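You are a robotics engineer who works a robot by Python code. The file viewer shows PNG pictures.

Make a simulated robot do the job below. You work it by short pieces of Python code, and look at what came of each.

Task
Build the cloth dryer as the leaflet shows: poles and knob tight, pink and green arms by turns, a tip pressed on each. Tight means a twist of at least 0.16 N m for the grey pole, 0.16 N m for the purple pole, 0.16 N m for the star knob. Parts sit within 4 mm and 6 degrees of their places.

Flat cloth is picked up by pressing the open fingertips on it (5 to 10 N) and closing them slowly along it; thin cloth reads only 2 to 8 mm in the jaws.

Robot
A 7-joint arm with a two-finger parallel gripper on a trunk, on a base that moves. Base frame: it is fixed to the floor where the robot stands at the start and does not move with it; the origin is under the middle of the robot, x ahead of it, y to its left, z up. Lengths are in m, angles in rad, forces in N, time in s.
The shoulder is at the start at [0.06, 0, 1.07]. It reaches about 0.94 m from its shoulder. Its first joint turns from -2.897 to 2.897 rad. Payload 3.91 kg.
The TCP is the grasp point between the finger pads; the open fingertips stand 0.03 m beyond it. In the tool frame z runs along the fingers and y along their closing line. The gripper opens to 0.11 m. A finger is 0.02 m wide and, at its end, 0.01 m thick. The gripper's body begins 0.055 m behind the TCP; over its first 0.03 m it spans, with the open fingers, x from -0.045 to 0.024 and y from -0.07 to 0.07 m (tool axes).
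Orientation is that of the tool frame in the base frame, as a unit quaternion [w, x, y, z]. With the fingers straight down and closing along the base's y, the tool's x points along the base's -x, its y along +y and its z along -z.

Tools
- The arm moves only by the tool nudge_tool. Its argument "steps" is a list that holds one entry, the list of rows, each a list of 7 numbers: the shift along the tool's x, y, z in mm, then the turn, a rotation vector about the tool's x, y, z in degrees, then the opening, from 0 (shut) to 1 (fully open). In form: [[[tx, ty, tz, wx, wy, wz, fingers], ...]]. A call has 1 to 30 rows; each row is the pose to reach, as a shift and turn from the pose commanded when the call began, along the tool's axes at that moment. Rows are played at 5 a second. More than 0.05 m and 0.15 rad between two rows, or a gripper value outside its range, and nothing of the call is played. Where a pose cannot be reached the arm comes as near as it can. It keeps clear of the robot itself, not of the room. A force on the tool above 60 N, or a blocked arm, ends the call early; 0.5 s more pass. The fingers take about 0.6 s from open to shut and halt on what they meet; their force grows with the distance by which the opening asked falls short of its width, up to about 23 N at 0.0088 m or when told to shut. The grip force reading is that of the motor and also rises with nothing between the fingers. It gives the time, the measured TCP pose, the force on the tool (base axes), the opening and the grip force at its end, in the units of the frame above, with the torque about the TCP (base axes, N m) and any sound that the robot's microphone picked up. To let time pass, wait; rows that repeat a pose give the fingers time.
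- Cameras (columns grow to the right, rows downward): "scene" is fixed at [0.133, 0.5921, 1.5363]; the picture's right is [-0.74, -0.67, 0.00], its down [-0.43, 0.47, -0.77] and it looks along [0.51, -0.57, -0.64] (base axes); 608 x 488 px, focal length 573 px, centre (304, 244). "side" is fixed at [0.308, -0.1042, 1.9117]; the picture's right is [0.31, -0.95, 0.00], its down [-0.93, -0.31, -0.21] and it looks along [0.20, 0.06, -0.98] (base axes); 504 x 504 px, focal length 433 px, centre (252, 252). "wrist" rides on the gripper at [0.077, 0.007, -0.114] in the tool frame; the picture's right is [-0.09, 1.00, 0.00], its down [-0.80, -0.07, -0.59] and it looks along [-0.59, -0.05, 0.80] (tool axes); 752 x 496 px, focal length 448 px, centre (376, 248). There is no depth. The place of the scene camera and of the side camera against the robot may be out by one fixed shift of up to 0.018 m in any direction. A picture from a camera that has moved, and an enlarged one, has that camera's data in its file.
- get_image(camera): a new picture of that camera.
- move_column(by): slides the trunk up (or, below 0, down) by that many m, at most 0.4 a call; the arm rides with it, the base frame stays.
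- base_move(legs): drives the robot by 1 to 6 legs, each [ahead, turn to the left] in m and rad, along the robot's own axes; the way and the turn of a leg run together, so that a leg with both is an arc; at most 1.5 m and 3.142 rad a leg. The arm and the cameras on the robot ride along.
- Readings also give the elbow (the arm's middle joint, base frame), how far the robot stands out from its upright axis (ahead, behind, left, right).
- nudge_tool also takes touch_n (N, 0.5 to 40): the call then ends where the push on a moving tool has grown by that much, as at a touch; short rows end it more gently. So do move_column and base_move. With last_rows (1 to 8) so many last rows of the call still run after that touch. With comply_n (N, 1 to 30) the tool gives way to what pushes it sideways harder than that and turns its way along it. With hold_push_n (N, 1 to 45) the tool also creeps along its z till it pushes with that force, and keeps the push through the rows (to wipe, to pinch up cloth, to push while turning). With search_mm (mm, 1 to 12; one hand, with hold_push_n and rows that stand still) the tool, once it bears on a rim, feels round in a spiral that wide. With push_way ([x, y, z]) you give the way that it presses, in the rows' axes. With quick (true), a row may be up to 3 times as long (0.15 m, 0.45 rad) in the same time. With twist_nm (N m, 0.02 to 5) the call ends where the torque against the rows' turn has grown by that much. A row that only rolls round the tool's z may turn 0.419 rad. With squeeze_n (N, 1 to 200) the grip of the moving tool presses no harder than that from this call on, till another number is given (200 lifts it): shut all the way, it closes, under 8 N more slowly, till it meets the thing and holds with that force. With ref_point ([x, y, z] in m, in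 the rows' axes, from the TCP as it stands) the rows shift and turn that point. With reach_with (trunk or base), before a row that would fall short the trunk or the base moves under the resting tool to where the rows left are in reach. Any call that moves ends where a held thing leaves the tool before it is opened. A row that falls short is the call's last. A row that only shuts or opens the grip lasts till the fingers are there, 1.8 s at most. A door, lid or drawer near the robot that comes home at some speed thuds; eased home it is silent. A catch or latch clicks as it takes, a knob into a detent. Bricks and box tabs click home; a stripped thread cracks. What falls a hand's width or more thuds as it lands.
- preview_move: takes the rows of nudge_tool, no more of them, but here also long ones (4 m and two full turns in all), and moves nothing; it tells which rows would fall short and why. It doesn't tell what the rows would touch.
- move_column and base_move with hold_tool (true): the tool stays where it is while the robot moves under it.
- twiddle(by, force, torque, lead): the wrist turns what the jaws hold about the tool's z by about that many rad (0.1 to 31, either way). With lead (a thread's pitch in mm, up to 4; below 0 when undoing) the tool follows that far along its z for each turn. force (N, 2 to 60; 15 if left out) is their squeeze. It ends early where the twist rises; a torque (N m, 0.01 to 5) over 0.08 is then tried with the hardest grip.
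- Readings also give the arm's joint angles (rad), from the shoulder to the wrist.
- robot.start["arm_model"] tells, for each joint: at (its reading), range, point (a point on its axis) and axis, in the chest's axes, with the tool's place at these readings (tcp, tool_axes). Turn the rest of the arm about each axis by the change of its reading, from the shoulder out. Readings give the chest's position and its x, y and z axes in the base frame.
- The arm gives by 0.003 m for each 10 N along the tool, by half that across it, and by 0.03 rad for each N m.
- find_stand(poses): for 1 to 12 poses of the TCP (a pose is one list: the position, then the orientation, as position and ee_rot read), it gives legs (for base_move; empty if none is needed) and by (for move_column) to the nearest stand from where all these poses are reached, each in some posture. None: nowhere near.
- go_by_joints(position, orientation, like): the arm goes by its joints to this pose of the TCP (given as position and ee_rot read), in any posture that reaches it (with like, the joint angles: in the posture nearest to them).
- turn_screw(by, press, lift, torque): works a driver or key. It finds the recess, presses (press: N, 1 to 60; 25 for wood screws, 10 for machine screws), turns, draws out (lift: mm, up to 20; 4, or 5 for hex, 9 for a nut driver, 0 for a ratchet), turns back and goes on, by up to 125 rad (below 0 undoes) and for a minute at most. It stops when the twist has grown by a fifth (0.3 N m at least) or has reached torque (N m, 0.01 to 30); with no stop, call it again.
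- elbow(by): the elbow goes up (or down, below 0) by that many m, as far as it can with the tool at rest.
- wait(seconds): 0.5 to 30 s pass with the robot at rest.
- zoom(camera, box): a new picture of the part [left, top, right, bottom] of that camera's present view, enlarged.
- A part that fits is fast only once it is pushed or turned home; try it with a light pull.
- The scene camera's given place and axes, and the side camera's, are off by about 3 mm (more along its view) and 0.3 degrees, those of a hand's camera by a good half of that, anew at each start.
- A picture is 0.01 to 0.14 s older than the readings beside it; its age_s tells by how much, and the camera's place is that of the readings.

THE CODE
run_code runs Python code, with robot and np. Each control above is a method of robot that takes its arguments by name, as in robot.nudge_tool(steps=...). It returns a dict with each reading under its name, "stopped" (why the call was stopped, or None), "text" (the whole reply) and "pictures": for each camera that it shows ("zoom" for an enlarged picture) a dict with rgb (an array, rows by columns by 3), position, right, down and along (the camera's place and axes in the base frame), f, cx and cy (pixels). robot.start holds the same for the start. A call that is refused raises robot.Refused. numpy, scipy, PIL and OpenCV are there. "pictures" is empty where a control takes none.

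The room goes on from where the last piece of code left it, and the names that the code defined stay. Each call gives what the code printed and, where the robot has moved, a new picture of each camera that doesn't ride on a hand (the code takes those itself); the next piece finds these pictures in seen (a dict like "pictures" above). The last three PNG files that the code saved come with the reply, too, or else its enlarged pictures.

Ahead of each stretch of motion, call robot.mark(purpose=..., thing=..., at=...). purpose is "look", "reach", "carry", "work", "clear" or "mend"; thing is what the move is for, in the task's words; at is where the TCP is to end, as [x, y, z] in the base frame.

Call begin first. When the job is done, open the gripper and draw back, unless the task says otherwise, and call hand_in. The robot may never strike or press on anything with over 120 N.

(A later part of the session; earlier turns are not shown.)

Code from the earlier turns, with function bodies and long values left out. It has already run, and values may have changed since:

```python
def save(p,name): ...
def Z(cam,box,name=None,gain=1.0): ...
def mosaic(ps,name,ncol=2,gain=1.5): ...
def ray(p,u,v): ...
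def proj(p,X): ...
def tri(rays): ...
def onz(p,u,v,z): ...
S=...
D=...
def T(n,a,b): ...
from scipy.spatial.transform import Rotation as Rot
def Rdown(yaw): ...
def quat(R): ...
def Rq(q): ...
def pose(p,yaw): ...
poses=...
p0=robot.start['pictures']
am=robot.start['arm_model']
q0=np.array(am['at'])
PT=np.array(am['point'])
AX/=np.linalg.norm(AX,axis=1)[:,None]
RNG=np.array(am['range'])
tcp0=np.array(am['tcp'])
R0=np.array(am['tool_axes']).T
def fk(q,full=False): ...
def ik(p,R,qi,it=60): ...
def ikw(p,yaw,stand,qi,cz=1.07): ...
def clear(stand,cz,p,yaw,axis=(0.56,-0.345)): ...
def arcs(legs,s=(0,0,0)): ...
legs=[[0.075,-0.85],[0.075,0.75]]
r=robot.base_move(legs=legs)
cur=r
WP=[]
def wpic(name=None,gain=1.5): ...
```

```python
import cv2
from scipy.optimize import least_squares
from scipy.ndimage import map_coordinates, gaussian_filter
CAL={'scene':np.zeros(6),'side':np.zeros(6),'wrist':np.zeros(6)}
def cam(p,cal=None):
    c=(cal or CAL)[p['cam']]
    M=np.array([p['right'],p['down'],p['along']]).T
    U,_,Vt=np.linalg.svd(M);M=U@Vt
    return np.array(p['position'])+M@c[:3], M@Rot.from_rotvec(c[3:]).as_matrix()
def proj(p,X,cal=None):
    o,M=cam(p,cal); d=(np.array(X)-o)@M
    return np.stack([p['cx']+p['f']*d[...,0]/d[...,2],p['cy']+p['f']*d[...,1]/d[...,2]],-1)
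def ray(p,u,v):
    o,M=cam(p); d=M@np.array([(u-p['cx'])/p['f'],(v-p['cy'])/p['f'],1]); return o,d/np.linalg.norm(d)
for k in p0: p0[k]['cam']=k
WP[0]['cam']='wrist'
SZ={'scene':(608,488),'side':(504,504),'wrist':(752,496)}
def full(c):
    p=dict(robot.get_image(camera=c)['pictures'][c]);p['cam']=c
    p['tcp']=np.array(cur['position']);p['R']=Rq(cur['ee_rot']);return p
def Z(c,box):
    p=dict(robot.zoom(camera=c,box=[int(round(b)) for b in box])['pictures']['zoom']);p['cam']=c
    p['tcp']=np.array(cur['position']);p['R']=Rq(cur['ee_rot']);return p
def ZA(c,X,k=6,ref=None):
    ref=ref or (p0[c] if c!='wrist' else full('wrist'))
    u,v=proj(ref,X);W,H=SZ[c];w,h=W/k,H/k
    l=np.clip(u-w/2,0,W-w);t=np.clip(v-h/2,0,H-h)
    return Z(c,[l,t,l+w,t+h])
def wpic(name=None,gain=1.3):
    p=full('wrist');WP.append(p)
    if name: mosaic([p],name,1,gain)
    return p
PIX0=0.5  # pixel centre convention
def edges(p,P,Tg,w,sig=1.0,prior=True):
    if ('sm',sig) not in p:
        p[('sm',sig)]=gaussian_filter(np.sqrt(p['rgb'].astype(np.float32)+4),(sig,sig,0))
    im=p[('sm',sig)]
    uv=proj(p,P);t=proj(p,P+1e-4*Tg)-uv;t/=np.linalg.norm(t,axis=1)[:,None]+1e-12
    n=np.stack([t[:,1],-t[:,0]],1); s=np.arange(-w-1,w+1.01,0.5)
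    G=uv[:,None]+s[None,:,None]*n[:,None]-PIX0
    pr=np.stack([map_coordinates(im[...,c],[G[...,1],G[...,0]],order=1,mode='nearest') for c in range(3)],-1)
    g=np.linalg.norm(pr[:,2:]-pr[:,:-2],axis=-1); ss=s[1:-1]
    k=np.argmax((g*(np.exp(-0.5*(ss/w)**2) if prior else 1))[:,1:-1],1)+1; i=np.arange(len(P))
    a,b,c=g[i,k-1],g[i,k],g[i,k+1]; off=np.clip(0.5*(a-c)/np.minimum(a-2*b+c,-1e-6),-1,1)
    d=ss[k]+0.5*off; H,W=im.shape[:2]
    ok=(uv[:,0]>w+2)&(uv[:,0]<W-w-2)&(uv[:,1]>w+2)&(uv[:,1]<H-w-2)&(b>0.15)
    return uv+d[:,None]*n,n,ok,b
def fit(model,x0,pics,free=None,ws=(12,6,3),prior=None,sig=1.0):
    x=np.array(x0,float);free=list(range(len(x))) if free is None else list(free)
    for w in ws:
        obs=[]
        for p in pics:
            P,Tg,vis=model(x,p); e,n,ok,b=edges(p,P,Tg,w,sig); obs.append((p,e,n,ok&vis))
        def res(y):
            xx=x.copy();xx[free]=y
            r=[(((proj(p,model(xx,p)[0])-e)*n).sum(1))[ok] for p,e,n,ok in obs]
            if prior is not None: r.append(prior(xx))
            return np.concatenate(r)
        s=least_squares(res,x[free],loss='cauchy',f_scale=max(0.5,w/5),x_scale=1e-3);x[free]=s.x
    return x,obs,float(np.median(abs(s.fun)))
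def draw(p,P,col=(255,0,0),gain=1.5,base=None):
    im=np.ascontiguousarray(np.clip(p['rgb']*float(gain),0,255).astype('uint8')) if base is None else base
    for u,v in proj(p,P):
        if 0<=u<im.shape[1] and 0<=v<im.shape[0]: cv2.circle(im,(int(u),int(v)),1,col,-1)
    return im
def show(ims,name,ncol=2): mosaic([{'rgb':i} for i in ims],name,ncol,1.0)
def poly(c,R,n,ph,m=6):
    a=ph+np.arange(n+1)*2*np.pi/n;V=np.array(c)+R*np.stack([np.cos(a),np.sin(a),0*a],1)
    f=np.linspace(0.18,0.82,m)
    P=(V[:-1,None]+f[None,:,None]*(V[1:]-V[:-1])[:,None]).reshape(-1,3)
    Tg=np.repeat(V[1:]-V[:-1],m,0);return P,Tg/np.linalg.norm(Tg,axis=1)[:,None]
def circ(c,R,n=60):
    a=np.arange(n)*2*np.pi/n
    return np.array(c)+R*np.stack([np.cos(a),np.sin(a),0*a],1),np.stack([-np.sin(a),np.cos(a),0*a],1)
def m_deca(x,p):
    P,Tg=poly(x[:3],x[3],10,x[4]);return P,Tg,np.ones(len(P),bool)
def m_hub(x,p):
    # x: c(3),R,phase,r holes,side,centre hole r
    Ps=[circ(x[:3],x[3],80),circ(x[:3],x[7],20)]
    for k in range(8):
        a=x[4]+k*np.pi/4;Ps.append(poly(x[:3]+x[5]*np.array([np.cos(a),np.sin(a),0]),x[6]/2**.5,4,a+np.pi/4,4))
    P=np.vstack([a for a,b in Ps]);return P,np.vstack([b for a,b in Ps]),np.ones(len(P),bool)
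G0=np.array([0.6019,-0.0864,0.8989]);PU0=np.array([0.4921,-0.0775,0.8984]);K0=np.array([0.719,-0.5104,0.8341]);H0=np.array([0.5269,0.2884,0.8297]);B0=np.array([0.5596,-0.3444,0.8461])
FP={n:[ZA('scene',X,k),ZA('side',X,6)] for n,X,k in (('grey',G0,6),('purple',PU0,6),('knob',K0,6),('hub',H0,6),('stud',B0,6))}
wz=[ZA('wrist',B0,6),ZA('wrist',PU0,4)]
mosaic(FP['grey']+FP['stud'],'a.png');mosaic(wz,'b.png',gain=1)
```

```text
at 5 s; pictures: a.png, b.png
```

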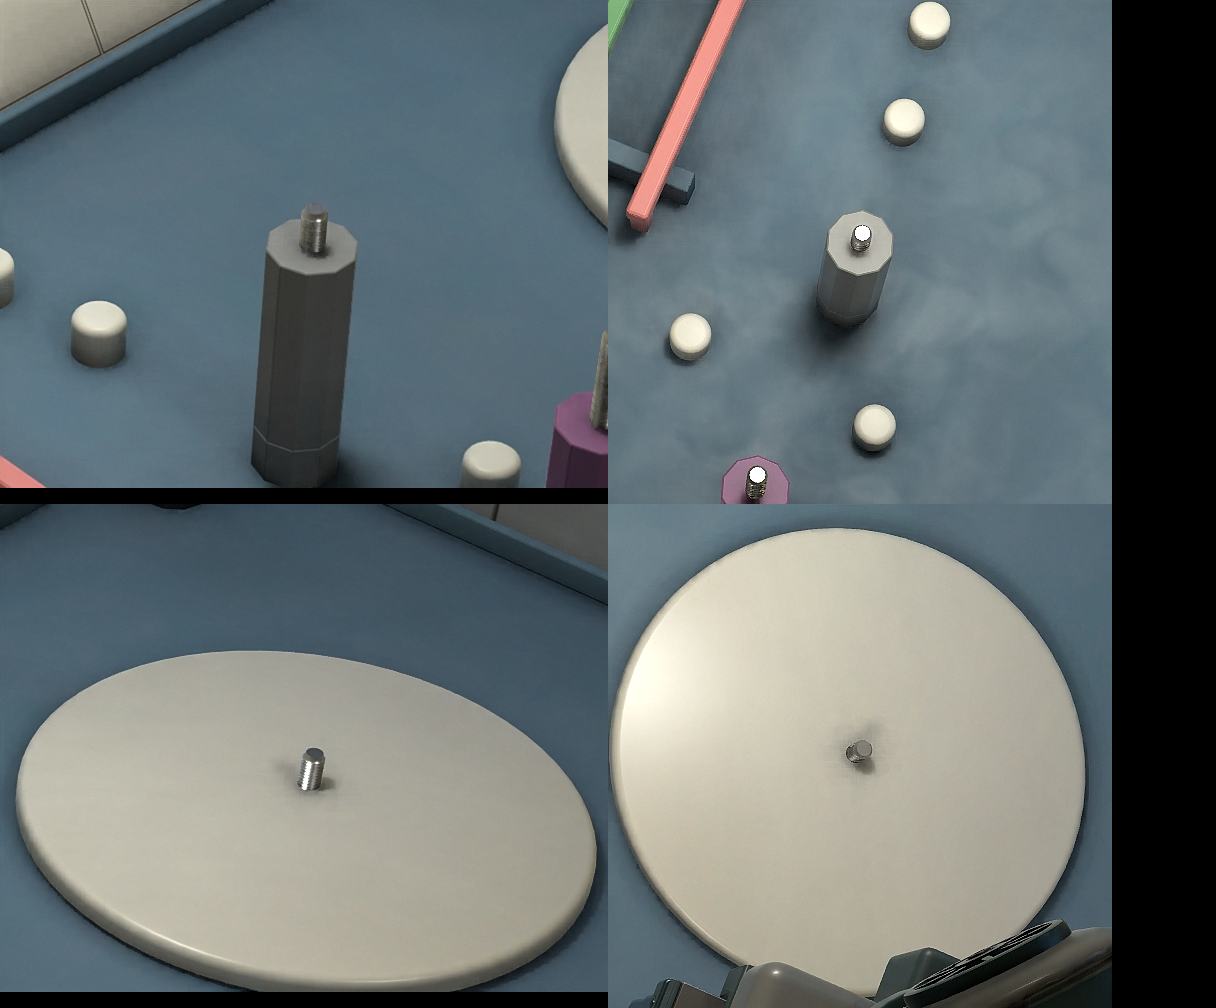

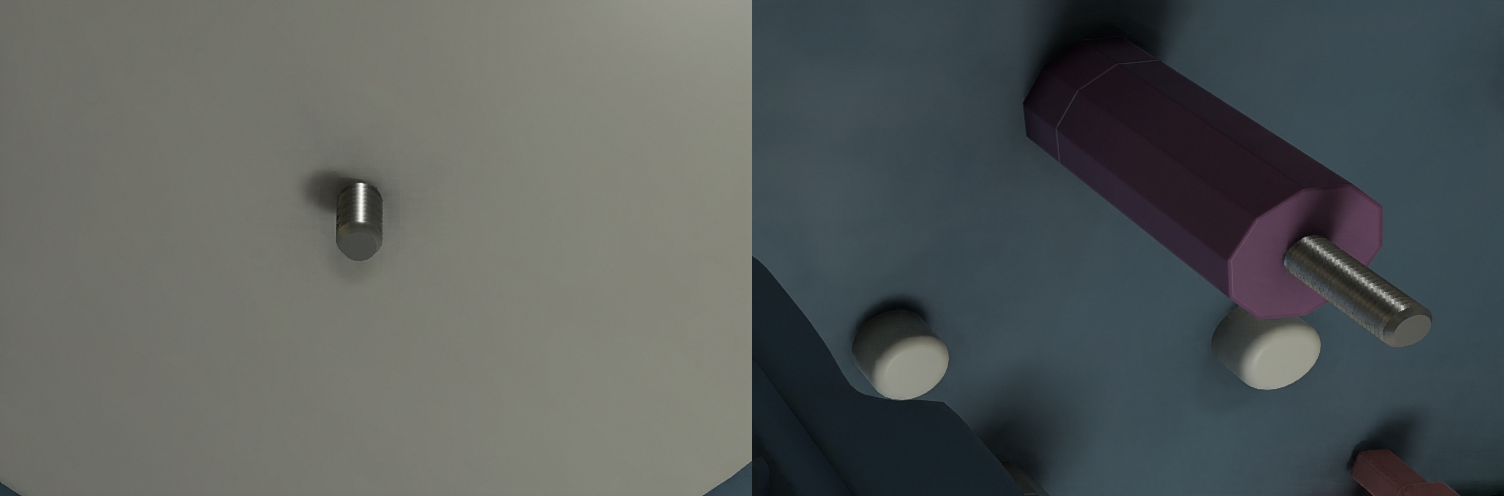

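```python
OBS=[]  # (name,pic,u,v)
def fit_deca(p,uv,z,R,ws=(8,4,2)):
    best=None
    for ph in np.arange(4)*np.pi/20:
        c=onz(p,*uv,z)
        x,obs,m=fit(m_deca,[*c,R,ph],[p],free=[0,1,3,4],ws=ws)
        if best is None or m<best[1]: best=(x,m)
    return best
ims=[]
for n,p,uv,z,R in [('grey',FP['grey'][0],(312,246),0.899,0.0148),('grey',FP['grey'][1],(860-608,243),0.899,0.0148),
  ('purple',FP['purple'][0],None,0.8984,0.0148),('purple',FP['purple'][1],None,0.8984,0.0148),('purple',wz[1],(1306-752,253),0.8984,0.0148),
  ('knob',FP['knob'][0],None,0.834,0.018),('knob',FP['knob'][1],None,0.834,0.018)]:
    if uv is None:
        src={('purple','scene'):(S[2],413,738-488),('purple','side'):(D[3],657-504,880-504),('knob','scene'):(S[5],889-608,674-504),('knob','side'):(D[5],865-608,245)}[(n,p['cam'])]
        src[0]['cam']=p['cam'];uv=proj(p,onz(*src,z))
    x,m=fit_deca(p,uv,z,R);print(n,p['cam'],x,np.degrees(x[4])%36,m)
    OBS.append((n,p,*proj(p,x[:3])));ims.append(draw(p,m_deca(x,p)[0]))
for q in S:q['cam']='scene'
for q in D:q['cam']='side'
for p,src in zip(FP['hub'],[(S[1],857-608,254),(D[2],195,713-504)]):
    c=onz(*src,0.8297); hl=onz(*((S[1],978-608,250) if p['cam']=='scene' else (D[2],269,738-504)),0.8297)-c
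    x,obs,m=fit(m_hub,[*c,0.047,np.arctan2(hl[1],hl[0]),np.linalg.norm(hl),0.008,0.0042],[p],free=[0,1,3,4,5,6,7],ws=(8,4,2))
    print('hub',x,np.degrees(x[4])%45,m);OBS.append(('hub',p,*proj(p,x[:3])));ims.append(draw(p,m_hub(x,p)[0]))
show(ims,'a.png',3)
```

```text
grey scene [ 0.5988 -0.0866  0.899   0.0141  0.221 ] 12.660571982705399 0.19270140470006766
grey side [ 0.605  -0.0858  0.899   0.0136  0.2321] 13.299139972620777 0.08801221172345379
purple scene [ 0.4891 -0.0781  0.8984  0.0142  0.2146] 12.297501786539769 0.1557817913179066
purple side [ 0.4953 -0.0766  0.8984  0.0134  0.2316] 13.267011879272735 0.09143526892822883
purple wrist [ 0.4917 -0.0834  0.8984  0.0139  0.2348] 13.450370773202021 0.11428723821616905
knob scene [ 0.7134 -0.5099  0.834   0.0141  0.6164] 35.31825825716368 0.17816687474309512
knob side [ 0.7272 -0.5097  0.834   0.0171  0.2309] 13.22955868701325 0.798614877457251
hub [ 0.525   0.2879  0.8297 -0.0046 -2.3768  0.0375  0.0086  0.0046] 43.820294613282755 0.13907563092491115
hub [  0.5284   0.2894   0.8297 -10.37    -1.5866   0.0372   0.0086   0.0046] 44.091820127579425 0.08961680347663785
at 5 s; pictures: none, as the robot has not moved
```

```python
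OBS=[o for o in OBS if o[0] not in('hub','knob')]
ims=[]
for p,src in zip(FP['hub'],[(S[1],857-608,254),(D[2],195,713-504)]):
    c=onz(*src,0.8297)
    x,obs,m=fit(m_hub,[*c,0.052,np.radians(44),0.0373,0.0086,0.0046],[p],free=[0,1,3,4,5,6,7],ws=(8,4,2))
    print('hub',x,np.degrees(x[4])%45,m);OBS.append(('hub',p,*proj(p,x[:3])));ims.append(draw(p,m_hub(x,p)[0]))
for p,src in zip(FP['knob'],[(S[5],889-608,674-504),(D[5],865-608,245)]):
    x,m=fit_deca(p,proj(p,onz(*src,0.834)),0.834,0.0155,ws=(4,2));print(x,np.degrees(x[4])%36,m)
    OBS.append(('knob',p,*proj(p,x[:3])));ims.append(draw(p,m_deca(x,p)[0],gain=2.5))
show(ims,'a.png',2)
```

```text
hub [0.525  0.2879 0.8297 0.0525 0.7648 0.0375 0.0086 0.0046] 43.81711152467442 0.1809083628001591
hub [0.5284 0.2894 0.8297 0.0521 0.7695 0.0372 0.0086 0.0046] 44.08918536496134 0.13199933366545513
[ 0.7135 -0.5099  0.834   0.0141 -0.0057] 35.6731651889744 0.2125780118764362
[ 0.7233 -0.5097  0.834   0.014  -0.0098] 35.439940162147046 0.18793997784929722
at 5 s; pictures: a.png
```

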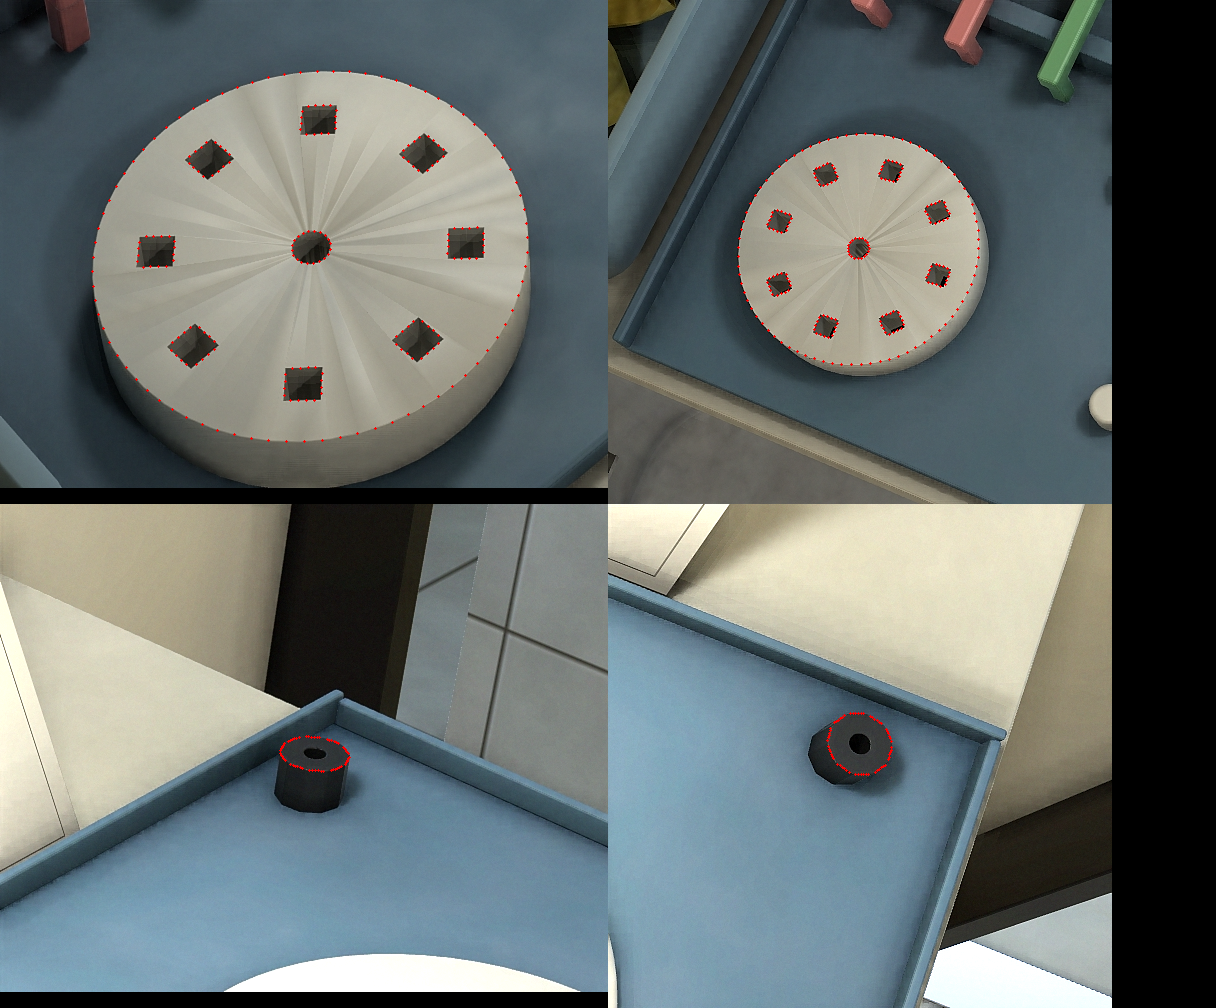

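```python
def m_rev(prof,nd=48,mask=None):
    # prof(x)-> list of (r,dz) about the point x[:3]; silhouette of the convex solid
    th=np.arange(nd)*2*np.pi/nd+0.01
    def model(x,p):
        pr=np.array(prof(x));o,M=cam(p);c=np.array(x[:3])
        d=c-o;d/=np.linalg.norm(d);e1=np.cross(d,[0,0,1.]);e1/=np.linalg.norm(e1);e2=np.cross(d,e1)
        N=np.cos(th)[:,None]*e1+np.sin(th)[:,None]*e2; Tg=np.cross(d,N)
        for it in range(3):
            h=np.linalg.norm(N[:,:2],axis=1);k=np.argmax(h[:,None]*pr[None,:,0]+N[:,2:3]*pr[None,:,1],1)
            P=c+np.c_[N[:,:2]/h[:,None]*pr[k,0:1],pr[k,1]]
            v=P-o;N=np.cross(Tg,v);N/=np.linalg.norm(N,axis=1)[:,None]
        return P,Tg,(np.ones(nd,bool) if mask is None else mask(P,N,x))
    return model
def fil(R,h,f,fb=0):
    a=np.linspace(0,np.pi/2,12)
    return [(R-f+f*np.cos(t),-f+f*np.sin(t)) for t in a]+[(R-fb+fb*np.cos(t),-h+fb-fb*np.sin(t)) for t in a]
m_tip=m_rev(lambda x:fil(x[3],x[4],x[5]))
m_plate=m_rev(lambda x:fil(x[3],x[4],x[5],x[5]),nd=90)
m_stud=m_rev(lambda x:[(x[3]-0.001,0),(x[3],-0.0012),(x[3],-x[4])])
TIP0=[onz(p0['side'],*uv,0.826) for uv in [(295,184),(290,201),(286,251),(255,236),(224,223),(228,255),(181,201),(177,238)]]
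ims=[];TP={}
def init_bright(p,X,rad):
    u,v=proj(p,X);g=p['rgb'].astype(float).min(2);yy,xx=np.mgrid[:g.shape[0],:g.shape[1]]
    m=(xx-u)**2+(yy-v)**2<rad**2;t=g[m].max()*0.85;m&=g>t
    return onz(p,xx[m].mean()+.5,yy[m].mean()+.5,X[2])
for i,X in enumerate(TIP0):
    for c in ('scene','side'):
        p=ZA(c,X-(np.array([0.006,0,0]) if c=='scene' else 0),6);TP[i,c]=p
        c0=init_bright(p,X-(np.array([0.006,0,0]) if c=='scene' else 0),45)
        x,obs,m=fit(m_tip,[*c0,0.009,0.016,0.003],[p],free=[0,1,3,4,5] if c=='scene' else [0,1,3],ws=(6,3,2));print(i,c,x,round(m,2))
        if i in(0,4,7): ims.append(draw(p,m_tip(x,p)[0]))
show(ims,'a.png',3)
```

```text
0 scene [ 0.7286 -0.0869  0.826   0.009   0.0155  0.0031] 0.07
0 side [ 0.7342 -0.0834  0.826   0.0089  0.016   0.003 ] 0.12
1 scene [ 0.6818 -0.0893  0.826   0.009   0.0153  0.003 ] 0.1
1 side [ 0.6875 -0.086   0.826   0.0089  0.016   0.003 ] 0.11
2 scene [ 0.5461 -0.1181  0.826   0.009   0.0155  0.0033] 0.07
2 side [ 0.5537 -0.1146  0.826   0.0076  0.016   0.003 ] 0.74
3 scene [ 0.5602 -0.0298  0.826   0.009   0.0152  0.003 ] 0.09
3 side [ 0.5658 -0.0271  0.826   0.0088  0.016   0.003 ] 0.12
4 scene [0.5689 0.0574 0.826  0.0091 0.0154 0.0036] 0.12
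4 side [0.5738 0.0599 0.826  0.0088 0.016  0.003 ] 0.11
5 scene [0.4917 0.0205 0.826  0.009  0.0151 0.0027] 0.09
5 side [0.4974 0.0228 0.826  0.0088 0.016  0.003 ] 0.16
6 scene [0.592  0.1861 0.826  0.009  0.0154 0.0031] 0.12
6 side [0.5963 0.1877 0.826  0.0088 0.016  0.003 ] 0.21
7 scene [0.4934 0.162  0.826  0.009  0.0154 0.0029] 0.1
7 side [0.4982 0.1634 0.826  0.0088 0.016  0.003 ] 0.19
at 5 s; pictures: a.png
```

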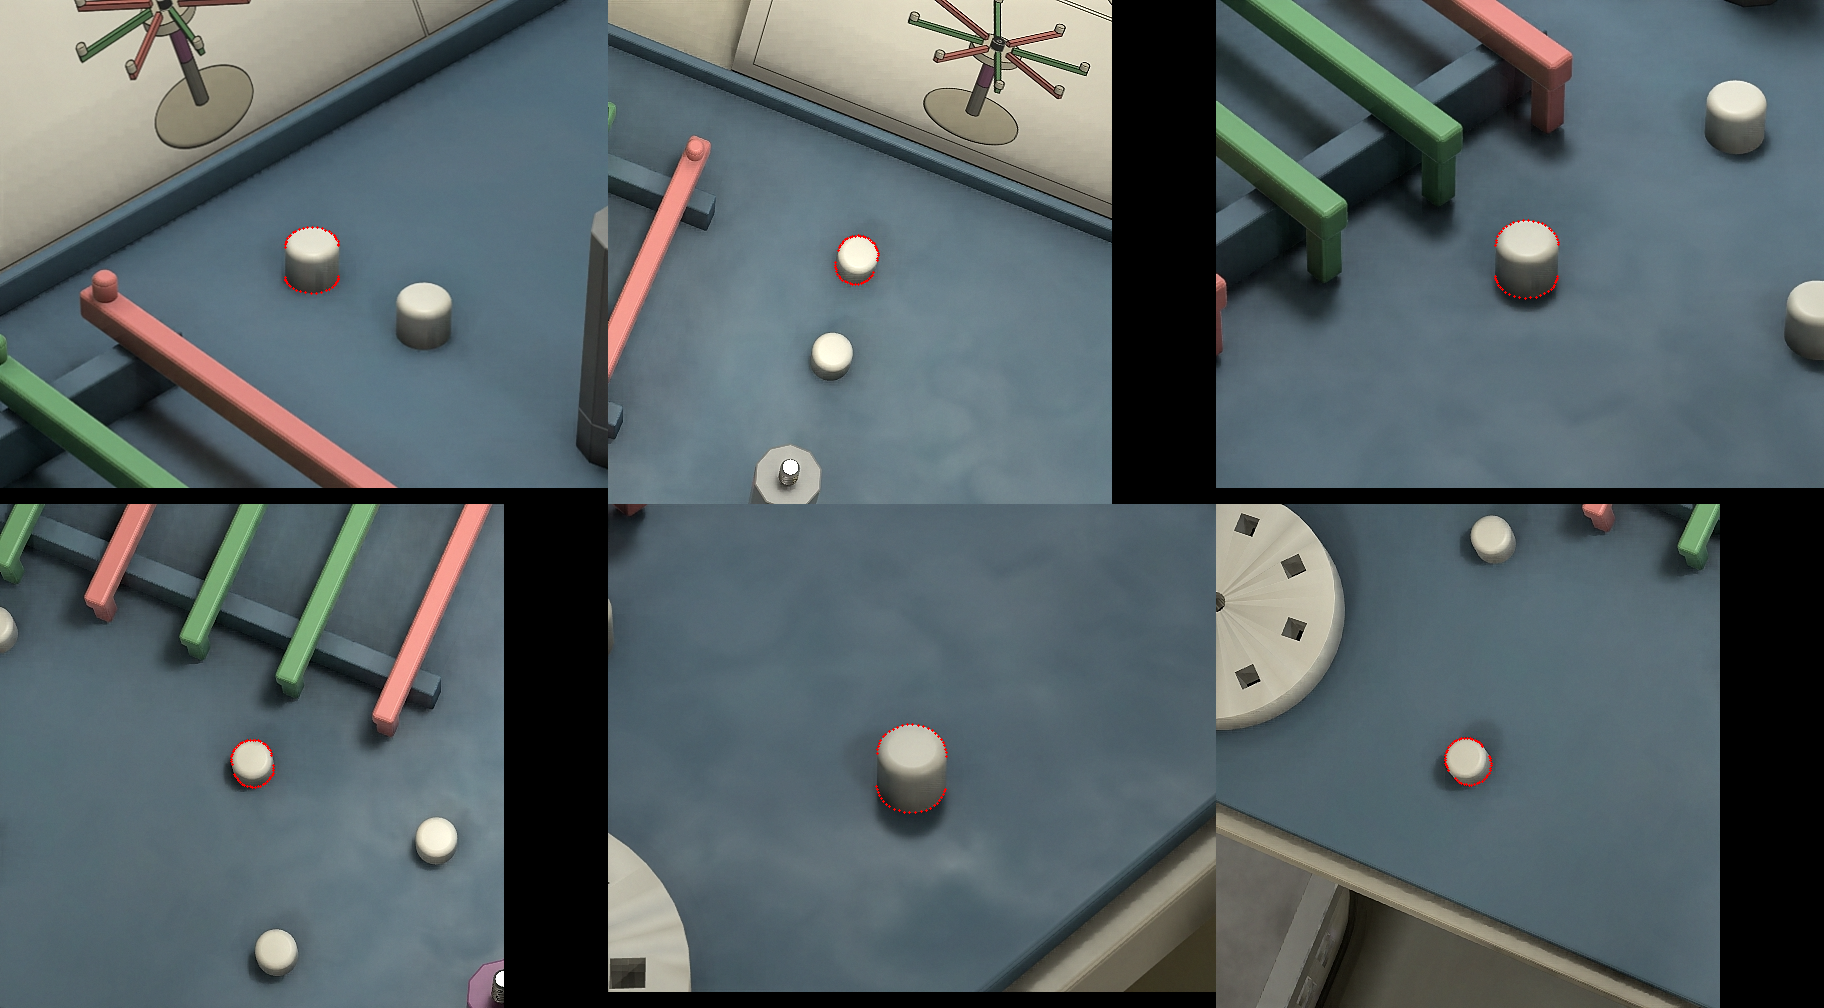

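```python
def obs_tip(name,p,X,rad=None,ws=(6,3,2)):
    if rad: X=init_bright(p,X,rad)
    x,obs,m=fit(m_tip,[*X,0.009,0.0153,0.003],[p],free=[0,1],ws=ws)
    OBS.append((name,p,*proj(p,x[:3])));return x,m
for i,X in enumerate(TIP0):
    for c in ('scene','side'):
        x,m=obs_tip('tip%d'%i,TP[i,c],X-(np.array([0.006,0,0]) if c=='scene' else 0),45 if c=='scene' else 30)
        if m>0.3: print(i,c,x,m)
print(obs_tip('tip2',wz[1],onz(wz[1],909-752,368,0.826)))
ims=[]
for p,uv in [(FP['stud'][0],(314,752-504)),(FP['stud'][1],(863-608,748-504)),(wz[0],(360,246))]:
    x,obs,m=fit(m_stud,[*onz(p,*uv,0.846),0.004,0.014],[p],free=[0,1],ws=(4,2));print('stud',x,m)
    OBS.append(('stud',p,*proj(p,x[:3])));ims.append(draw(p,m_stud(x,p)[0],gain=1))
pw1=ZA('wrist',B0,2.5);
for p,c in [(S[3],None),(D[4],None),(pw1,None)]:
    o=[q for q in OBS if q[0]=='stud' and q[1]['cam']==p['cam']][0]
    c=onz(o[1],o[2],o[3],0.846)-[0,0,0.014]
    x,obs,m=fit(m_plate,[*c,0.1,0.012,0.004],[p],free=[0,1,3,4,5] if p['cam']=='scene' else [0,1,3],ws=(14,6,3));print('plate',x,m)
    ims.append(draw(p,m_plate(x,p)[0],gain=1))
show(ims,'a.png',3)
def BA(verbose=True):
    names=sorted({o[0] for o in OBS}); 
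    X0={}
    for n in names:
        rs=[ray(o[1],o[2],o[3]) for o in OBS if o[0]==n]
        if len(rs)>1: X0[n]=tri(rs)[0]
    names=list(X0); ob=[o for o in OBS if o[0] in X0]
    keys=sorted({tuple(np.round(o[1]['position'],4)) for o in ob if o[1]['cam']=='wrist'})
    nk=len(keys)
    def res(y,parts=False):
        cal={'scene':y[:6],'side':y[6:12],'wrist':y[12:18]};sh=y[18:21];W=y[21:21+6*nk].reshape(-1,6);X=y[21+6*nk:].reshape(-1,3)
        r=[]
        for n,p,u,v in ob:
            c=dict(cal)
            if p['cam']=='wrist': c['wrist']=cal['wrist']+W[keys.index(tuple(np.round(p['position'],4)))]
            Xn=X[names.index(n)]; dist=np.linalg.norm(Xn-p['position'])
            r.append((proj(p,Xn,c)-[u,v])/p['f']*dist/(0.00015 if p['cam']=='wrist' else 0.0002))
        if parts: return r
        for k,c in enumerate(('scene','side')):
            M=np.array([p0[c]['right'],p0[c]['down'],p0[c]['along']])
            r.append((cal[c][:3]-M@sh)/[0.002,0.002,0.004]);r.append(cal[c][3:]/0.004)
        r+=[sh/0.01,cal['wrist'][:3]/0.0013,cal['wrist'][3:]/0.0025,(W/([0.0004]*3+[0.001]*3)).ravel()]
        tz=np.array([X[names.index(n)][2] for n in names if n.startswith('tip') and len(n)==4]); r.append((tz-tz.mean())/0.0002)
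        r.append([(X[names.index('grey')][2]-X[names.index('purple')][2])/0.0003])
        return np.concatenate(r)
    y0=np.r_[CAL['scene'],CAL['side'],CAL['wrist'],np.zeros(3+6*nk),np.concatenate([X0[n] for n in names])]
    s=least_squares(res,y0,loss='soft_l1',f_scale=2,x_scale=1e-3);y=s.x
    CAL.update(scene=y[:6],side=y[6:12],wrist=y[12:18]);X=dict(zip(names,y[21+6*nk:].reshape(-1,3)))
    if verbose:
        print(CAL,'shift',y[18:21]);print('pose noise',np.round(y[21:21+6*nk].reshape(-1,6)*1000,2))
        for n in names: print(n,X[n],[(o[1]['cam'][:2],*np.round(r,1).tolist()) for o,r in zip(ob,res(y,True)) if o[0]==n and np.abs(r).max()>1.5])
    return X
XX=BA()
```

```text
2 side [ 0.5522 -0.1144  0.826   0.009   0.0153  0.003 ] 0.4294588314645345
6 side [0.5961 0.1876 0.826  0.009  0.0153 0.003 ] 0.3036846522850165
(array([ 0.5492, -0.1191,  0.826 ,  0.009 ,  0.0153,  0.003 ]), 0.384393980255647)
stud [ 0.5555 -0.3456  0.846   0.004   0.014 ] 0.8818330572216895
stud [ 0.5637 -0.344   0.846   0.004   0.014 ] 0.34834094194910237
stud [ 0.5587 -0.3469  0.846   0.004   0.014 ] 1.2219943820061752
plate [ 0.5499 -0.333   0.832   0.099   0.0021  0.0012] 0.29925148402707924
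plate [ 0.5622 -0.3426  0.832   0.0994  0.012   0.004 ] 0.19668187424579514
plate [ 0.5545 -0.3461  0.832   0.0969  0.012   0.004 ] 0.1579444965302009
{'scene': array([ 0.0022,  0.0032,  0.0108,  0.0025, -0.0044,  0.0005]), 'side': array([ 0.0044,  0.002 ,  0.0034, -0.0005, -0.0016,  0.0025]), 'wrist': array([ 0.0001,  0.    , -0.0001,  0.0006,  0.0001,  0.0001])} shift [ 0.0009 -0.0044 -0.0067]
pose noise [[ 0.01  0.   -0.01  0.09  0.01  0.01]]
grey [ 0.6046 -0.0891  0.8933] []
hub [0.5279 0.2858 0.8279] []
knob [ 0.7223 -0.5141  0.8266] []
purple [ 0.4946 -0.0797  0.8933] []
stud [ 0.5625 -0.3475  0.84  ] []
tip0 [ 0.7326 -0.0869  0.823 ] []
tip1 [ 0.6859 -0.0894  0.823 ] []
tip2 [ 0.5508 -0.1176  0.823 ] []
tip3 [ 0.5646 -0.0303  0.823 ] []
tip4 [0.5729 0.0566 0.823 ] []
tip5 [0.4964 0.0196 0.823 ] []
tip6 [0.5955 0.1842 0.823 ] []
tip7 [0.4975 0.1602 0.823 ] []
at 5 s; pictures: none, as the robot has not moved
```

```python
def yaw_of(R): return np.arctan2(-R[0,1],R[1,1])
def wrap(a): return (a+np.pi)%(2*np.pi)-np.pi
cmd={'p':np.array(cur['position']),'R':Rq(cur['ee_rot']),'g':1.0};cmd['yaw']=yaw_of(cmd['R'])
LOG=[]
def brief(r):
    R=Rq(r['ee_rot']);e=Rot.from_matrix(R@cmd['R'].T).as_rotvec()
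    print('t',r['time_s'],'pos',r['position'],'yaw',round(np.degrees(yaw_of(R)),1),'err mm',np.round((np.array(r['position'])-cmd['p'])*1000,1),'deg',np.round(np.degrees(e),2),'F',r['force'],'T',r['torque'],'w',r['grip_width'],'gf',r['grip_force'],'q',np.round(r['joint angles'],2),'cz',r['chest position'][2],'STOP',r['stopped'])
    known=('time_s','position','ee_rot','force:','torque:','grip_','joint angles','elbow','trunk travel','robot x','stands out','chest')
    for l in r['text'].split('\n'):
        if not l.startswith(known): print('   >',l)
def resync():
    cmd['p']=np.array(cur['position']);cmd['R']=Rq(cur['ee_rot']);cmd['yaw']+=wrap(yaw_of(cmd['R'])-cmd['yaw'])
def torows(W):
    rows=[]
    for w in W:
        d=cmd['R'].T@(w[:3]-cmd['p'])*1000;rv=np.degrees(Rot.from_matrix(cmd['R'].T@Rdown(w[3])).as_rotvec())
        rows.append([float(v) for v in (*d,*rv,np.clip(w[4],0,1))])
    return rows
def play(W,quiet=False,**kw):
    global cur
    W=np.array(W,float);r=robot.nudge_tool(steps=[torows(W)],**kw);cur=r
    cmd.update(p=W[-1,:3].copy(),R=Rdown(W[-1,3]),yaw=W[-1,3],g=W[-1,4])
    LOG.append((dict(cmd),r['position'],r['ee_rot'],r['force'],r['stopped']))
    if not quiet: brief(r)
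    return r
def plan(way,v=0.042,w=0.14,blend=0.05,acc=2.5):
    K=[np.r_[cmd['p'],cmd['yaw'],cmd['g']]]
    for a in way:
        a=list(a)+[None]*(5-len(a));K.append(np.array([K[-1][i] if a[i] is None else a[i] for i in range(5)],float))
    D_=[K[0]]
    for i in range(1,len(K)):
        if i<len(K)-1:
            l0=np.linalg.norm((K[i]-K[i-1])[:3]);l1=np.linalg.norm((K[i+1]-K[i])[:3])
            f0=min(blend/max(l0,1e-6),0.5 if i>1 else 0.6);f1=min(blend/max(l1,1e-6),0.5 if i<len(K)-2 else 0.6)
            A=K[i]+(K[i-1]-K[i])*f0;B=K[i]+(K[i+1]-K[i])*f1
            D_+=list(np.linspace(D_[-1],A,20)[1:]);t=np.linspace(0,1,20)[1:,None];D_+=list((1-t)**2*A+2*t*(1-t)*K[i]+t**2*B)
        else: D_+=list(np.linspace(D_[-1],K[i],20)[1:])
    D_=np.array(D_);d=np.diff(D_,axis=0)
    s=np.r_[0,np.cumsum(np.maximum(np.maximum(np.linalg.norm(d[:,:3],axis=1)/v,abs(d[:,3])/w),1e-6))]
    n=max(int(np.ceil(s[-1]+acc)),3);t=np.linspace(0,n,400);a=min(acc,n/2)
    vel=np.clip(np.minimum(t,n-t)/a,0,1);S_=np.cumsum(vel);S_=(S_-S_[0])/(S_[-1]-S_[0])*s[-1]
    ss=np.interp(np.arange(1,n+1),t,S_)
    return np.stack([np.interp(ss,s,D_[:,i]) for i in range(5)],1)
def move(way,v=0.042,w=0.14,blend=0.05,acc=2.5,**kw):
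    W=plan(way,v,w,blend,acc)
    while len(W)>30:
        r=play(W[:30],**kw);W=W[30:]
        if r['stopped']: return r
    return play(W,**kw)
G=XX['grey'];yawP=np.radians(13.3)
W=plan([(G[0],G[1],0.965,yawP,0.5)]);print(len(W),robot.preview_move(steps=[torows(W)])['text'])
robot.mark(purpose='reach',thing='grey pole',at=[float(G[0]),float(G[1]),0.883])
move([(G[0]-0.01,G[1]-0.01,1.01,yawP,0.5),(G[0],G[1],0.96)])
pf=wpic('a.png');pz=ZA('wrist',G,3,pf);mosaic([pz],'b.png',1,1.3)
```

```text
11 every row is in reach
t 7.3 pos [0.6038, -0.0901, 0.959] yaw 13.3 err mm [-0.8 -1.  -1. ] deg [-0.34 -0.04  0.03] F [0.1, -0.4, 0.5] T [0.02, -0.02, -0.02] w 0.0546 gf 0.0 q [-0.15  0.35 -0.12  2.12  0.06  0.67 -0.34] cz 1.0696 STOP None
   > joints allow a turn about the tool's z of: [4.363, -3.665]
at 7 s; pictures: scene, side, a.png, b.png
```

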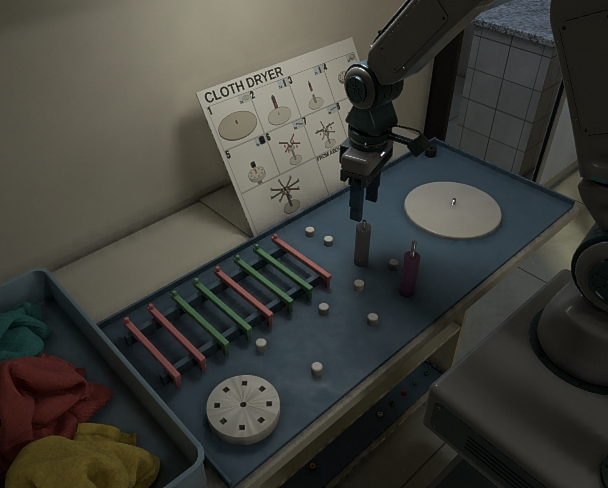

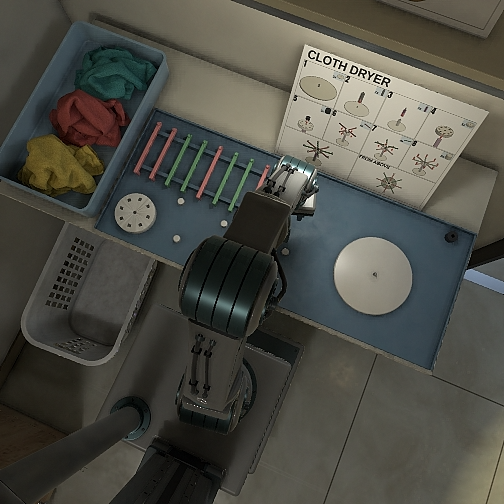

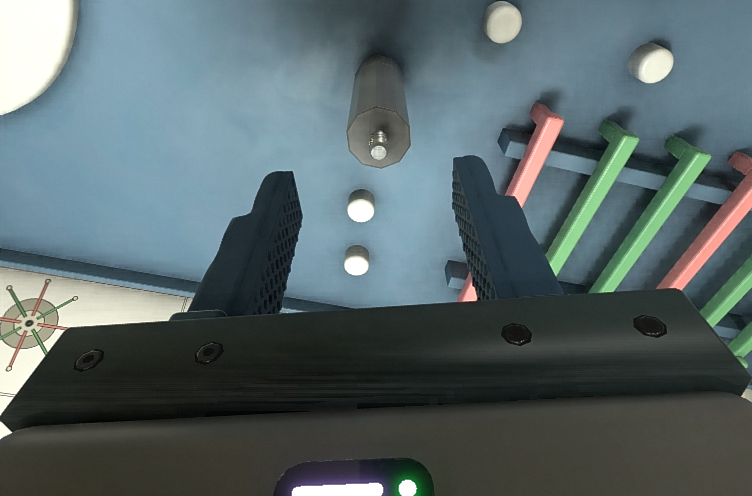

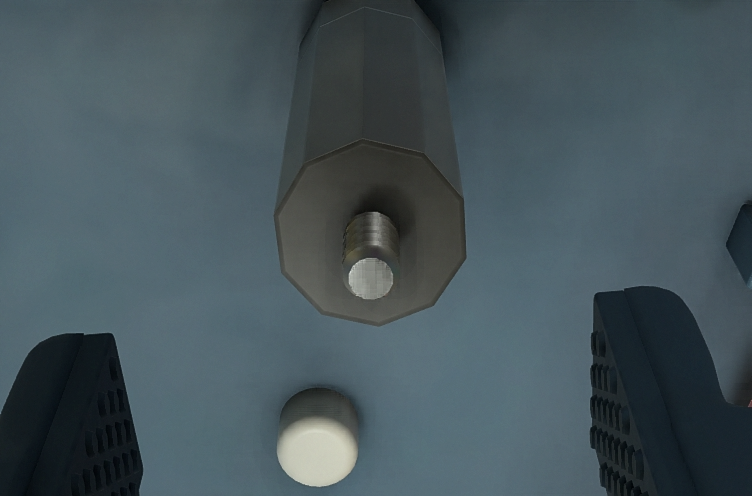

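```python
x,obs,m=fit(m_deca,[*G,0.0139,yawP],[pz],free=[0,1,3,4],ws=(14,6,3));print(x,np.degrees(x[4]),m)
OBS.append(('grey',pz,*proj(pz,x[:3])));ims=[draw(pz,m_deca(x,pz)[0])]
for i in (0,1,3,4):
    p=ZA('wrist',XX['tip%d'%i],4,pf);x,m=obs_tip('tip%d'%i,p,XX['tip%d'%i],ws=(14,6,3));print(i,x,m);ims.append(draw(p,m_tip(x,p)[0],gain=1))
show(ims,'a.png',3)
XX=BA()
```

```text
[ 0.6031 -0.09    0.8933  0.0141  0.2316] 13.267551464974957 0.10047200137651424
0 [ 0.7315 -0.0872  0.823   0.009   0.0153  0.003 ] 0.1494932108235786
1 [ 0.6847 -0.0898  0.823   0.009   0.0153  0.003 ] 0.1963949336743978
3 [ 0.5628 -0.0309  0.823   0.009   0.0153  0.003 ] 0.273113026307949
4 [0.5708 0.0564 0.823  0.009  0.0153 0.003 ] 0.16313736401361395
{'scene': array([ 0.0061,  0.0018,  0.0136,  0.0022, -0.0053, -0.0005]), 'side': array([ 0.0079,  0.004 ,  0.0059, -0.0004, -0.0037,  0.0012]), 'wrist': array([-0.0002, -0.    , -0.0002,  0.0008, -0.0008, -0.0003])} shift [ 0.0001 -0.0087 -0.0077]
pose noise [[ 0.02 -0.06 -0.11  0.11  0.27 -0.54]
 [-0.05  0.06  0.09  0.02 -0.41  0.49]]
grey [ 0.6025 -0.0907  0.8948] []
hub [0.5256 0.2827 0.8299] []
knob [ 0.7199 -0.5131  0.8288] []
purple [ 0.493  -0.0815  0.8948] []
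stud [ 0.5608 -0.3478  0.842 ] []
tip0 [ 0.7298 -0.0881  0.8249] []
tip1 [ 0.6834 -0.0907  0.8249] []
tip2 [ 0.549  -0.119   0.8249] []
tip3 [ 0.5626 -0.0321  0.8249] []
tip4 [0.5706 0.0545 0.8249] []
tip5 [0.4946 0.0175 0.8249] []
tip6 [0.5931 0.1817 0.8249] []
tip7 [0.4955 0.1575 0.8249] []
at 7 s; pictures: none, as the robot has not moved
```

```python
def totool(p,X): return (np.array(X)-p['tcp'])@p['R']
def ray_tool(p,u,v,z):
    o,d=ray(p,u,v);o=totool(p,o);d=d@p['R'];return o+d*(z-o[2])/d[2]
print('finger corners',ray_tool(pz,112,333,0.03),ray_tool(pz,595,294,0.03))
G=XX['grey']
OFF=np.array(cur['position'])-cmd['p']
t=np.array([G[0],G[1],0.885])-OFF
move([(*t,yawP,0.36)],v=0.03)
pf=wpic();pz=ZA('wrist',G,2,pf)
x,obs,m=fit(m_deca,[*G,0.0141,yawP],[pz],free=[0,1,3,4],ws=(14,6,3));print(x,np.degrees(x[4]),m,'in tool',totool(pz,x[:3]))
show([draw(pz,m_deca(x,pz)[0])],'a.png',1)
```

```text
finger corners [ 0.0065 -0.0306  0.03  ] [0.0065 0.0267 0.03  ]
t 9.0 pos [0.602, -0.0901, 0.8855] yaw 13.3 err mm [-1.3 -0.4 -0.5] deg [-0.34 -0.04  0.03] F [0.1, 0.0, -0.1] T [-0.04, -0.06, -0.01] w 0.0399 gf 0.1 q [-0.13  0.51 -0.09  2.15  0.09  0.48 -0.36] cz 1.0696 STOP None
   > joints allow a turn about the tool's z of: [4.363, -3.665]
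[ 0.6028 -0.0909  0.8948  0.0139  0.2316] 13.269398538260248 0.13799895432531578 in tool [-0.0006 -0.001  -0.0093]
at 9 s; pictures: scene, side, a.png
```

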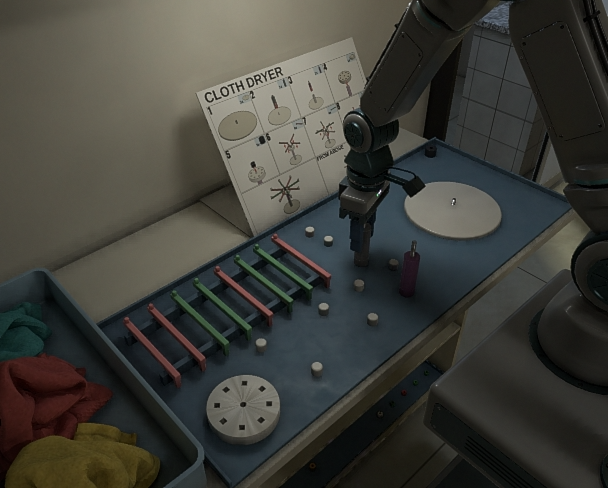

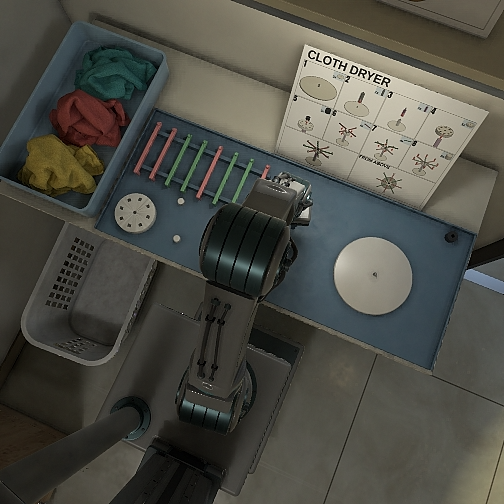

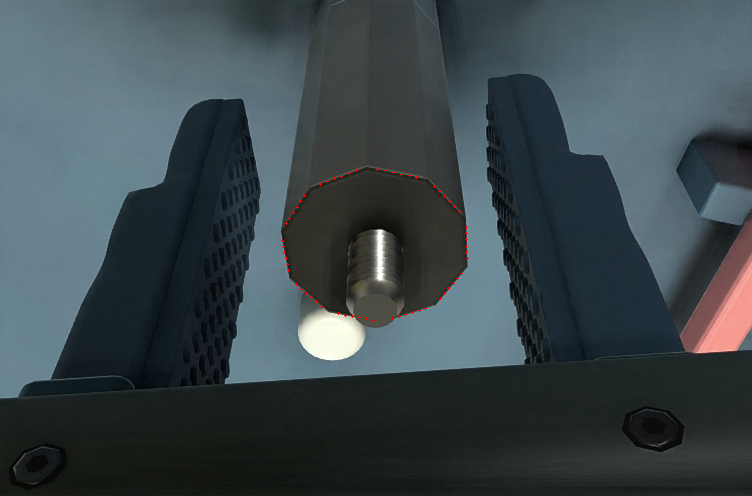

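```python
OBS.append(('grey',pz,*proj(pz,x[:3])))
pzg=[o[1] for o in OBS if o[0]=='grey' and o[1]['cam']=='wrist']
# fixed camera mount from the readings
def Mof(p):
    M=np.array([p['right'],p['down'],p['along']]).T;U,_,Vt=np.linalg.svd(M);return U@Vt
Cs=[p['R'].T@Mof(p) for p in WP];CM=Rot.from_matrix(Cs).mean().as_matrix()
print(CM.T,[np.degrees(Rot.from_matrix(c@CM.T).as_rotvec()) for c in Cs])
CT=np.mean([(p['position']-p['tcp'])@(Mof(p)@CM.T) for p in WP],0);print(CT,[(p['position']-p['tcp'])@(Mof(p)@CM.T) for p in WP])
def totool(p,X): return (np.array(X)-p['tcp'])@(Mof(p)@CM.T)
def fromtool(p,X): return p['tcp']+np.array(X)@(Mof(p)@CM.T).T
def ray_tool(p,u,v,z,cal=None):
    o,M=cam(p,cal);d=M@np.array([(u-p['cx'])/p['f'],(v-p['cy'])/p['f'],1]);o=totool(p,o);d=d@(Mof(p)@CM.T);return o+d*(z-o[2])/d[2]
FING=[(pzg[0],(112,333),(595,294)),(pzg[1],(242,99),(489,78))]
for p,a,b in FING: print(ray_tool(p,*a,0.03),ray_tool(p,*b,0.03))
def BA(verbose=True):
    names=sorted({o[0] for o in OBS}); X0={}
    for n in names:
        rs=[ray(o[1],o[2],o[3]) for o in OBS if o[0]==n]
        if len(rs)>1: X0[n]=tri(rs)[0]
    names=list(X0); ob=[o for o in OBS if o[0] in X0]
    keys=sorted({tuple(np.round(o[1]['position'],4)) for o in ob if o[1]['cam']=='wrist'});nk=len(keys)
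    Ms=np.array([Mof(o[1]) for o in ob]);Os=np.array([o[1]['position'] for o in ob]);ci=np.array([('scene','side','wrist').index(o[1]['cam']) for o in ob])
    ki=np.array([keys.index(tuple(np.round(o[1]['position'],4))) if o[1]['cam']=='wrist' else nk for o in ob]);ni=np.array([names.index(o[0]) for o in ob])
    UV=np.array([[(o[2]-o[1]['cx'])/o[1]['f'],(o[3]-o[1]['cy'])/o[1]['f']] for o in ob]);sg=np.where(ci==2,0.00015,0.0002)
    def res(y,parts=False):
        cal={'scene':y[:6],'side':y[6:12],'wrist':y[12:18]};sh=y[18:21];W=y[21:21+6*nk].reshape(-1,6);X=y[21+6*nk:].reshape(-1,3)
        c=y[:18].reshape(3,6)[ci]+np.vstack([W,np.zeros(6)])[ki]
        d=np.einsum('ni,nij->nj',X[ni]-Os,Ms)-c[:,:3];d=Rot.from_rotvec(c[:,3:]).inv().apply(d)
        r0=(d[:,:2]-UV*d[:,2:])/sg[:,None]
        if parts: return r0
        r=[r0.ravel()]
        for k,c in enumerate(('scene','side')):
            r.append((cal[c][:3]-Mof(p0[c]).T@sh)/[0.002,0.002,0.004]);r.append(cal[c][3:]/0.004)
        r+=[sh/0.01,cal['wrist'][:3]/0.0015,cal['wrist'][3:]/0.0025,(W/([0.0004]*3+[0.0007]*3)).ravel()]
        tz=np.array([X[names.index(n)][2] for n in names if n.startswith('tip') and len(n)==4]); r.append((tz-tz.mean())/0.0002)
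        r.append([(X[names.index('grey')][2]-X[names.index('purple')][2])/0.0003])
        for p,a,b in FING: r.append([(ray_tool(p,*a,0.03,cal)[1]+ray_tool(p,*b,0.03,cal)[1])/2/0.0002])
        return np.concatenate(r)
    y0=np.r_[CAL['scene'],CAL['side'],CAL['wrist'],np.zeros(3+6*nk),np.concatenate([X0[n] for n in names])]
    s=least_squares(res,y0,loss='soft_l1',f_scale=2,x_scale=1e-3);y=s.x
    CAL.update(scene=y[:6],side=y[6:12],wrist=y[12:18]);X=dict(zip(names,y[21+6*nk:].reshape(-1,3)))
    if verbose:
        print(CAL,'shift',y[18:21]);print('pose noise',np.round(y[21:21+6*nk].reshape(-1,6)*1000,2))
        for n in names: print(n,X[n],[(o[1]['cam'][:2],*np.round(r,1).tolist()) for o,r in zip(ob,res(y,True)) if o[0]==n and np.abs(r).max()>1.5])
    return X
XX=BA()
print('pole in tool',totool(pz,onz(pz,*OBS[-1][2:],XX['grey'][2])), np.degrees(Rot.from_matrix(Mof(pz)@CM.T@Rdown(yawP).T).as_rotvec()))
```

```text
[[-0.088   0.9961 -0.0002]
 [-0.8008 -0.0708 -0.5947]
 [-0.5924 -0.0522  0.804 ]] [array([ 0.1715,  0.0497, -0.0282]), array([-0.0802, -0.0733,  0.0109]), array([-0.0913,  0.0236,  0.0173])]
[ 0.0764  0.0061 -0.1153] [array([ 0.0768,  0.0067, -0.1156]), array([ 0.0765,  0.0059, -0.1153]), array([ 0.0759,  0.0056, -0.1149])]
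[ 0.0065 -0.0307  0.03  ] [0.0065 0.0267 0.03  ]
[ 0.006  -0.0242  0.03  ] [0.0062 0.0197 0.03  ]
{'scene': array([ 0.0056,  0.0026,  0.0134,  0.002 , -0.0055, -0.001 ]), 'side': array([ 0.0066,  0.0037,  0.0071, -0.0006, -0.0043,  0.0008]), 'wrist': array([ 0.0018, -0.0003, -0.0003,  0.0012, -0.0005, -0.0007])} shift [ 0.0001 -0.0076 -0.0083]
pose noise [[ 0.02 -0.16 -0.1   0.15  0.14 -0.38]
 [ 0.08 -0.03 -0.    0.01  0.03  0.  ]
 [-0.15  0.18  0.08 -0.07 -0.29  0.3 ]]
grey [ 0.6019 -0.0888  0.8951] []
hub [0.5249 0.2841 0.8303] []
knob [ 0.7192 -0.5104  0.8293] []
purple [ 0.4925 -0.0797  0.8951] []
stud [ 0.5603 -0.3455  0.8424] []
tip0 [ 0.729  -0.0861  0.8253] []
tip1 [ 0.6826 -0.0887  0.8253] []
tip2 [ 0.5484 -0.1171  0.8253] []
tip3 [ 0.562  -0.0303  0.8253] []
tip4 [0.5699 0.0561 0.8253] []
tip5 [0.4941 0.0192 0.8253] []
tip6 [0.5923 0.1832 0.8253] []
tip7 [0.4949 0.1591 0.8253] []
pole in tool [-0.0002  0.0011 -0.0096] [-0.2582  0.0041  0.0086]
at 9 s; pictures: none, as the robot has not moved
```

```python
def Rt(p): return Mof(p)@CM.T
def tcp_of(p): return np.array(p['position'])-Rt(p)@CT
def totool(p,X): return (np.array(X)-tcp_of(p))@Rt(p)
def fromtool(p,X): return tcp_of(p)+np.array(X)@Rt(p).T
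for p,l in zip(WP[1:],LOG): print(tcp_of(p)-l[0]['p'],np.array(l[1])-l[0]['p'],np.degrees(Rot.from_matrix(Rt(p)@l[0]['R'].T).as_rotvec()))
XX=BA(False);print(CAL['wrist'],XX['grey'],XX['stud'])
def sync(p):
    cmd['p']=tcp_of(p);cmd['R']=Rt(p);cmd['yaw']+=wrap(yaw_of(cmd['R'])-cmd['yaw'])
Gc=onz(pz,*OBS[-1][2:],XX['grey'][2]);print(Gc,totool(pz,Gc))
sync(pz)
t=[Gc[0],Gc[1],0.8853,yawP]
play([t+[0.3],t+[0.2],t+[0.0],t+[0.0],t+[0.0]])
pf=wpic();pz=ZA('wrist',Gc,2,pf)
x,obs,m=fit(m_deca,[*Gc,0.0139,yawP],[pz],free=[0,1,4],ws=(14,6,3));print(x,np.degrees(x[4]),m,'in tool',totool(pz,x[:3]),tcp_of(pz)-cmd['p'],np.degrees(Rot.from_matrix(Rt(pz)@cmd['R'].T).as_rotvec()))
show([draw(pz,m_deca(x,pz)[0])],'a.png',1)
```

```text
[-0.0009 -0.0012 -0.001 ] [-0.0008 -0.001  -0.001 ] [-0.2466 -0.0927  0.0152]
[-0.0007 -0.0007 -0.0008] [-0.0013 -0.0004 -0.0005] [-0.2582  0.0041  0.0086]
[ 0.0015 -0.0003 -0.0003  0.0011 -0.0005 -0.0007] [ 0.602  -0.0891  0.895 ] [ 0.5604 -0.3459  0.8423]
[ 0.6021 -0.0892  0.895 ] [ 0.0003  0.0013 -0.0099]
t 10.3 pos [0.603, -0.0902, 0.8861] yaw 13.2 err mm [ 0.9 -1.   0.8] deg [ 0.32  0.27 -0.09] F [-0.9, 0.1, 0.5] T [0.0, 0.01, -0.01] w 0.0272 gf 22.7 q [-0.12  0.51 -0.08  2.15  0.09  0.48 -0.37] cz 1.0696 STOP None
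   > mean force: [-0.5, -0.16, 0.33]
   > joints allow a turn about the tool's z of: [4.363, -3.665]
[ 0.6005 -0.0902  0.895   0.0139  0.2303] 13.19468949727841 0.383908060651704 in tool [ 0.      0.     -0.0093] [-0.0015 -0.001   0.0005] [ 0.2145  0.1424 -0.0619]
at 10 s; pictures: scene, side, a.png
```

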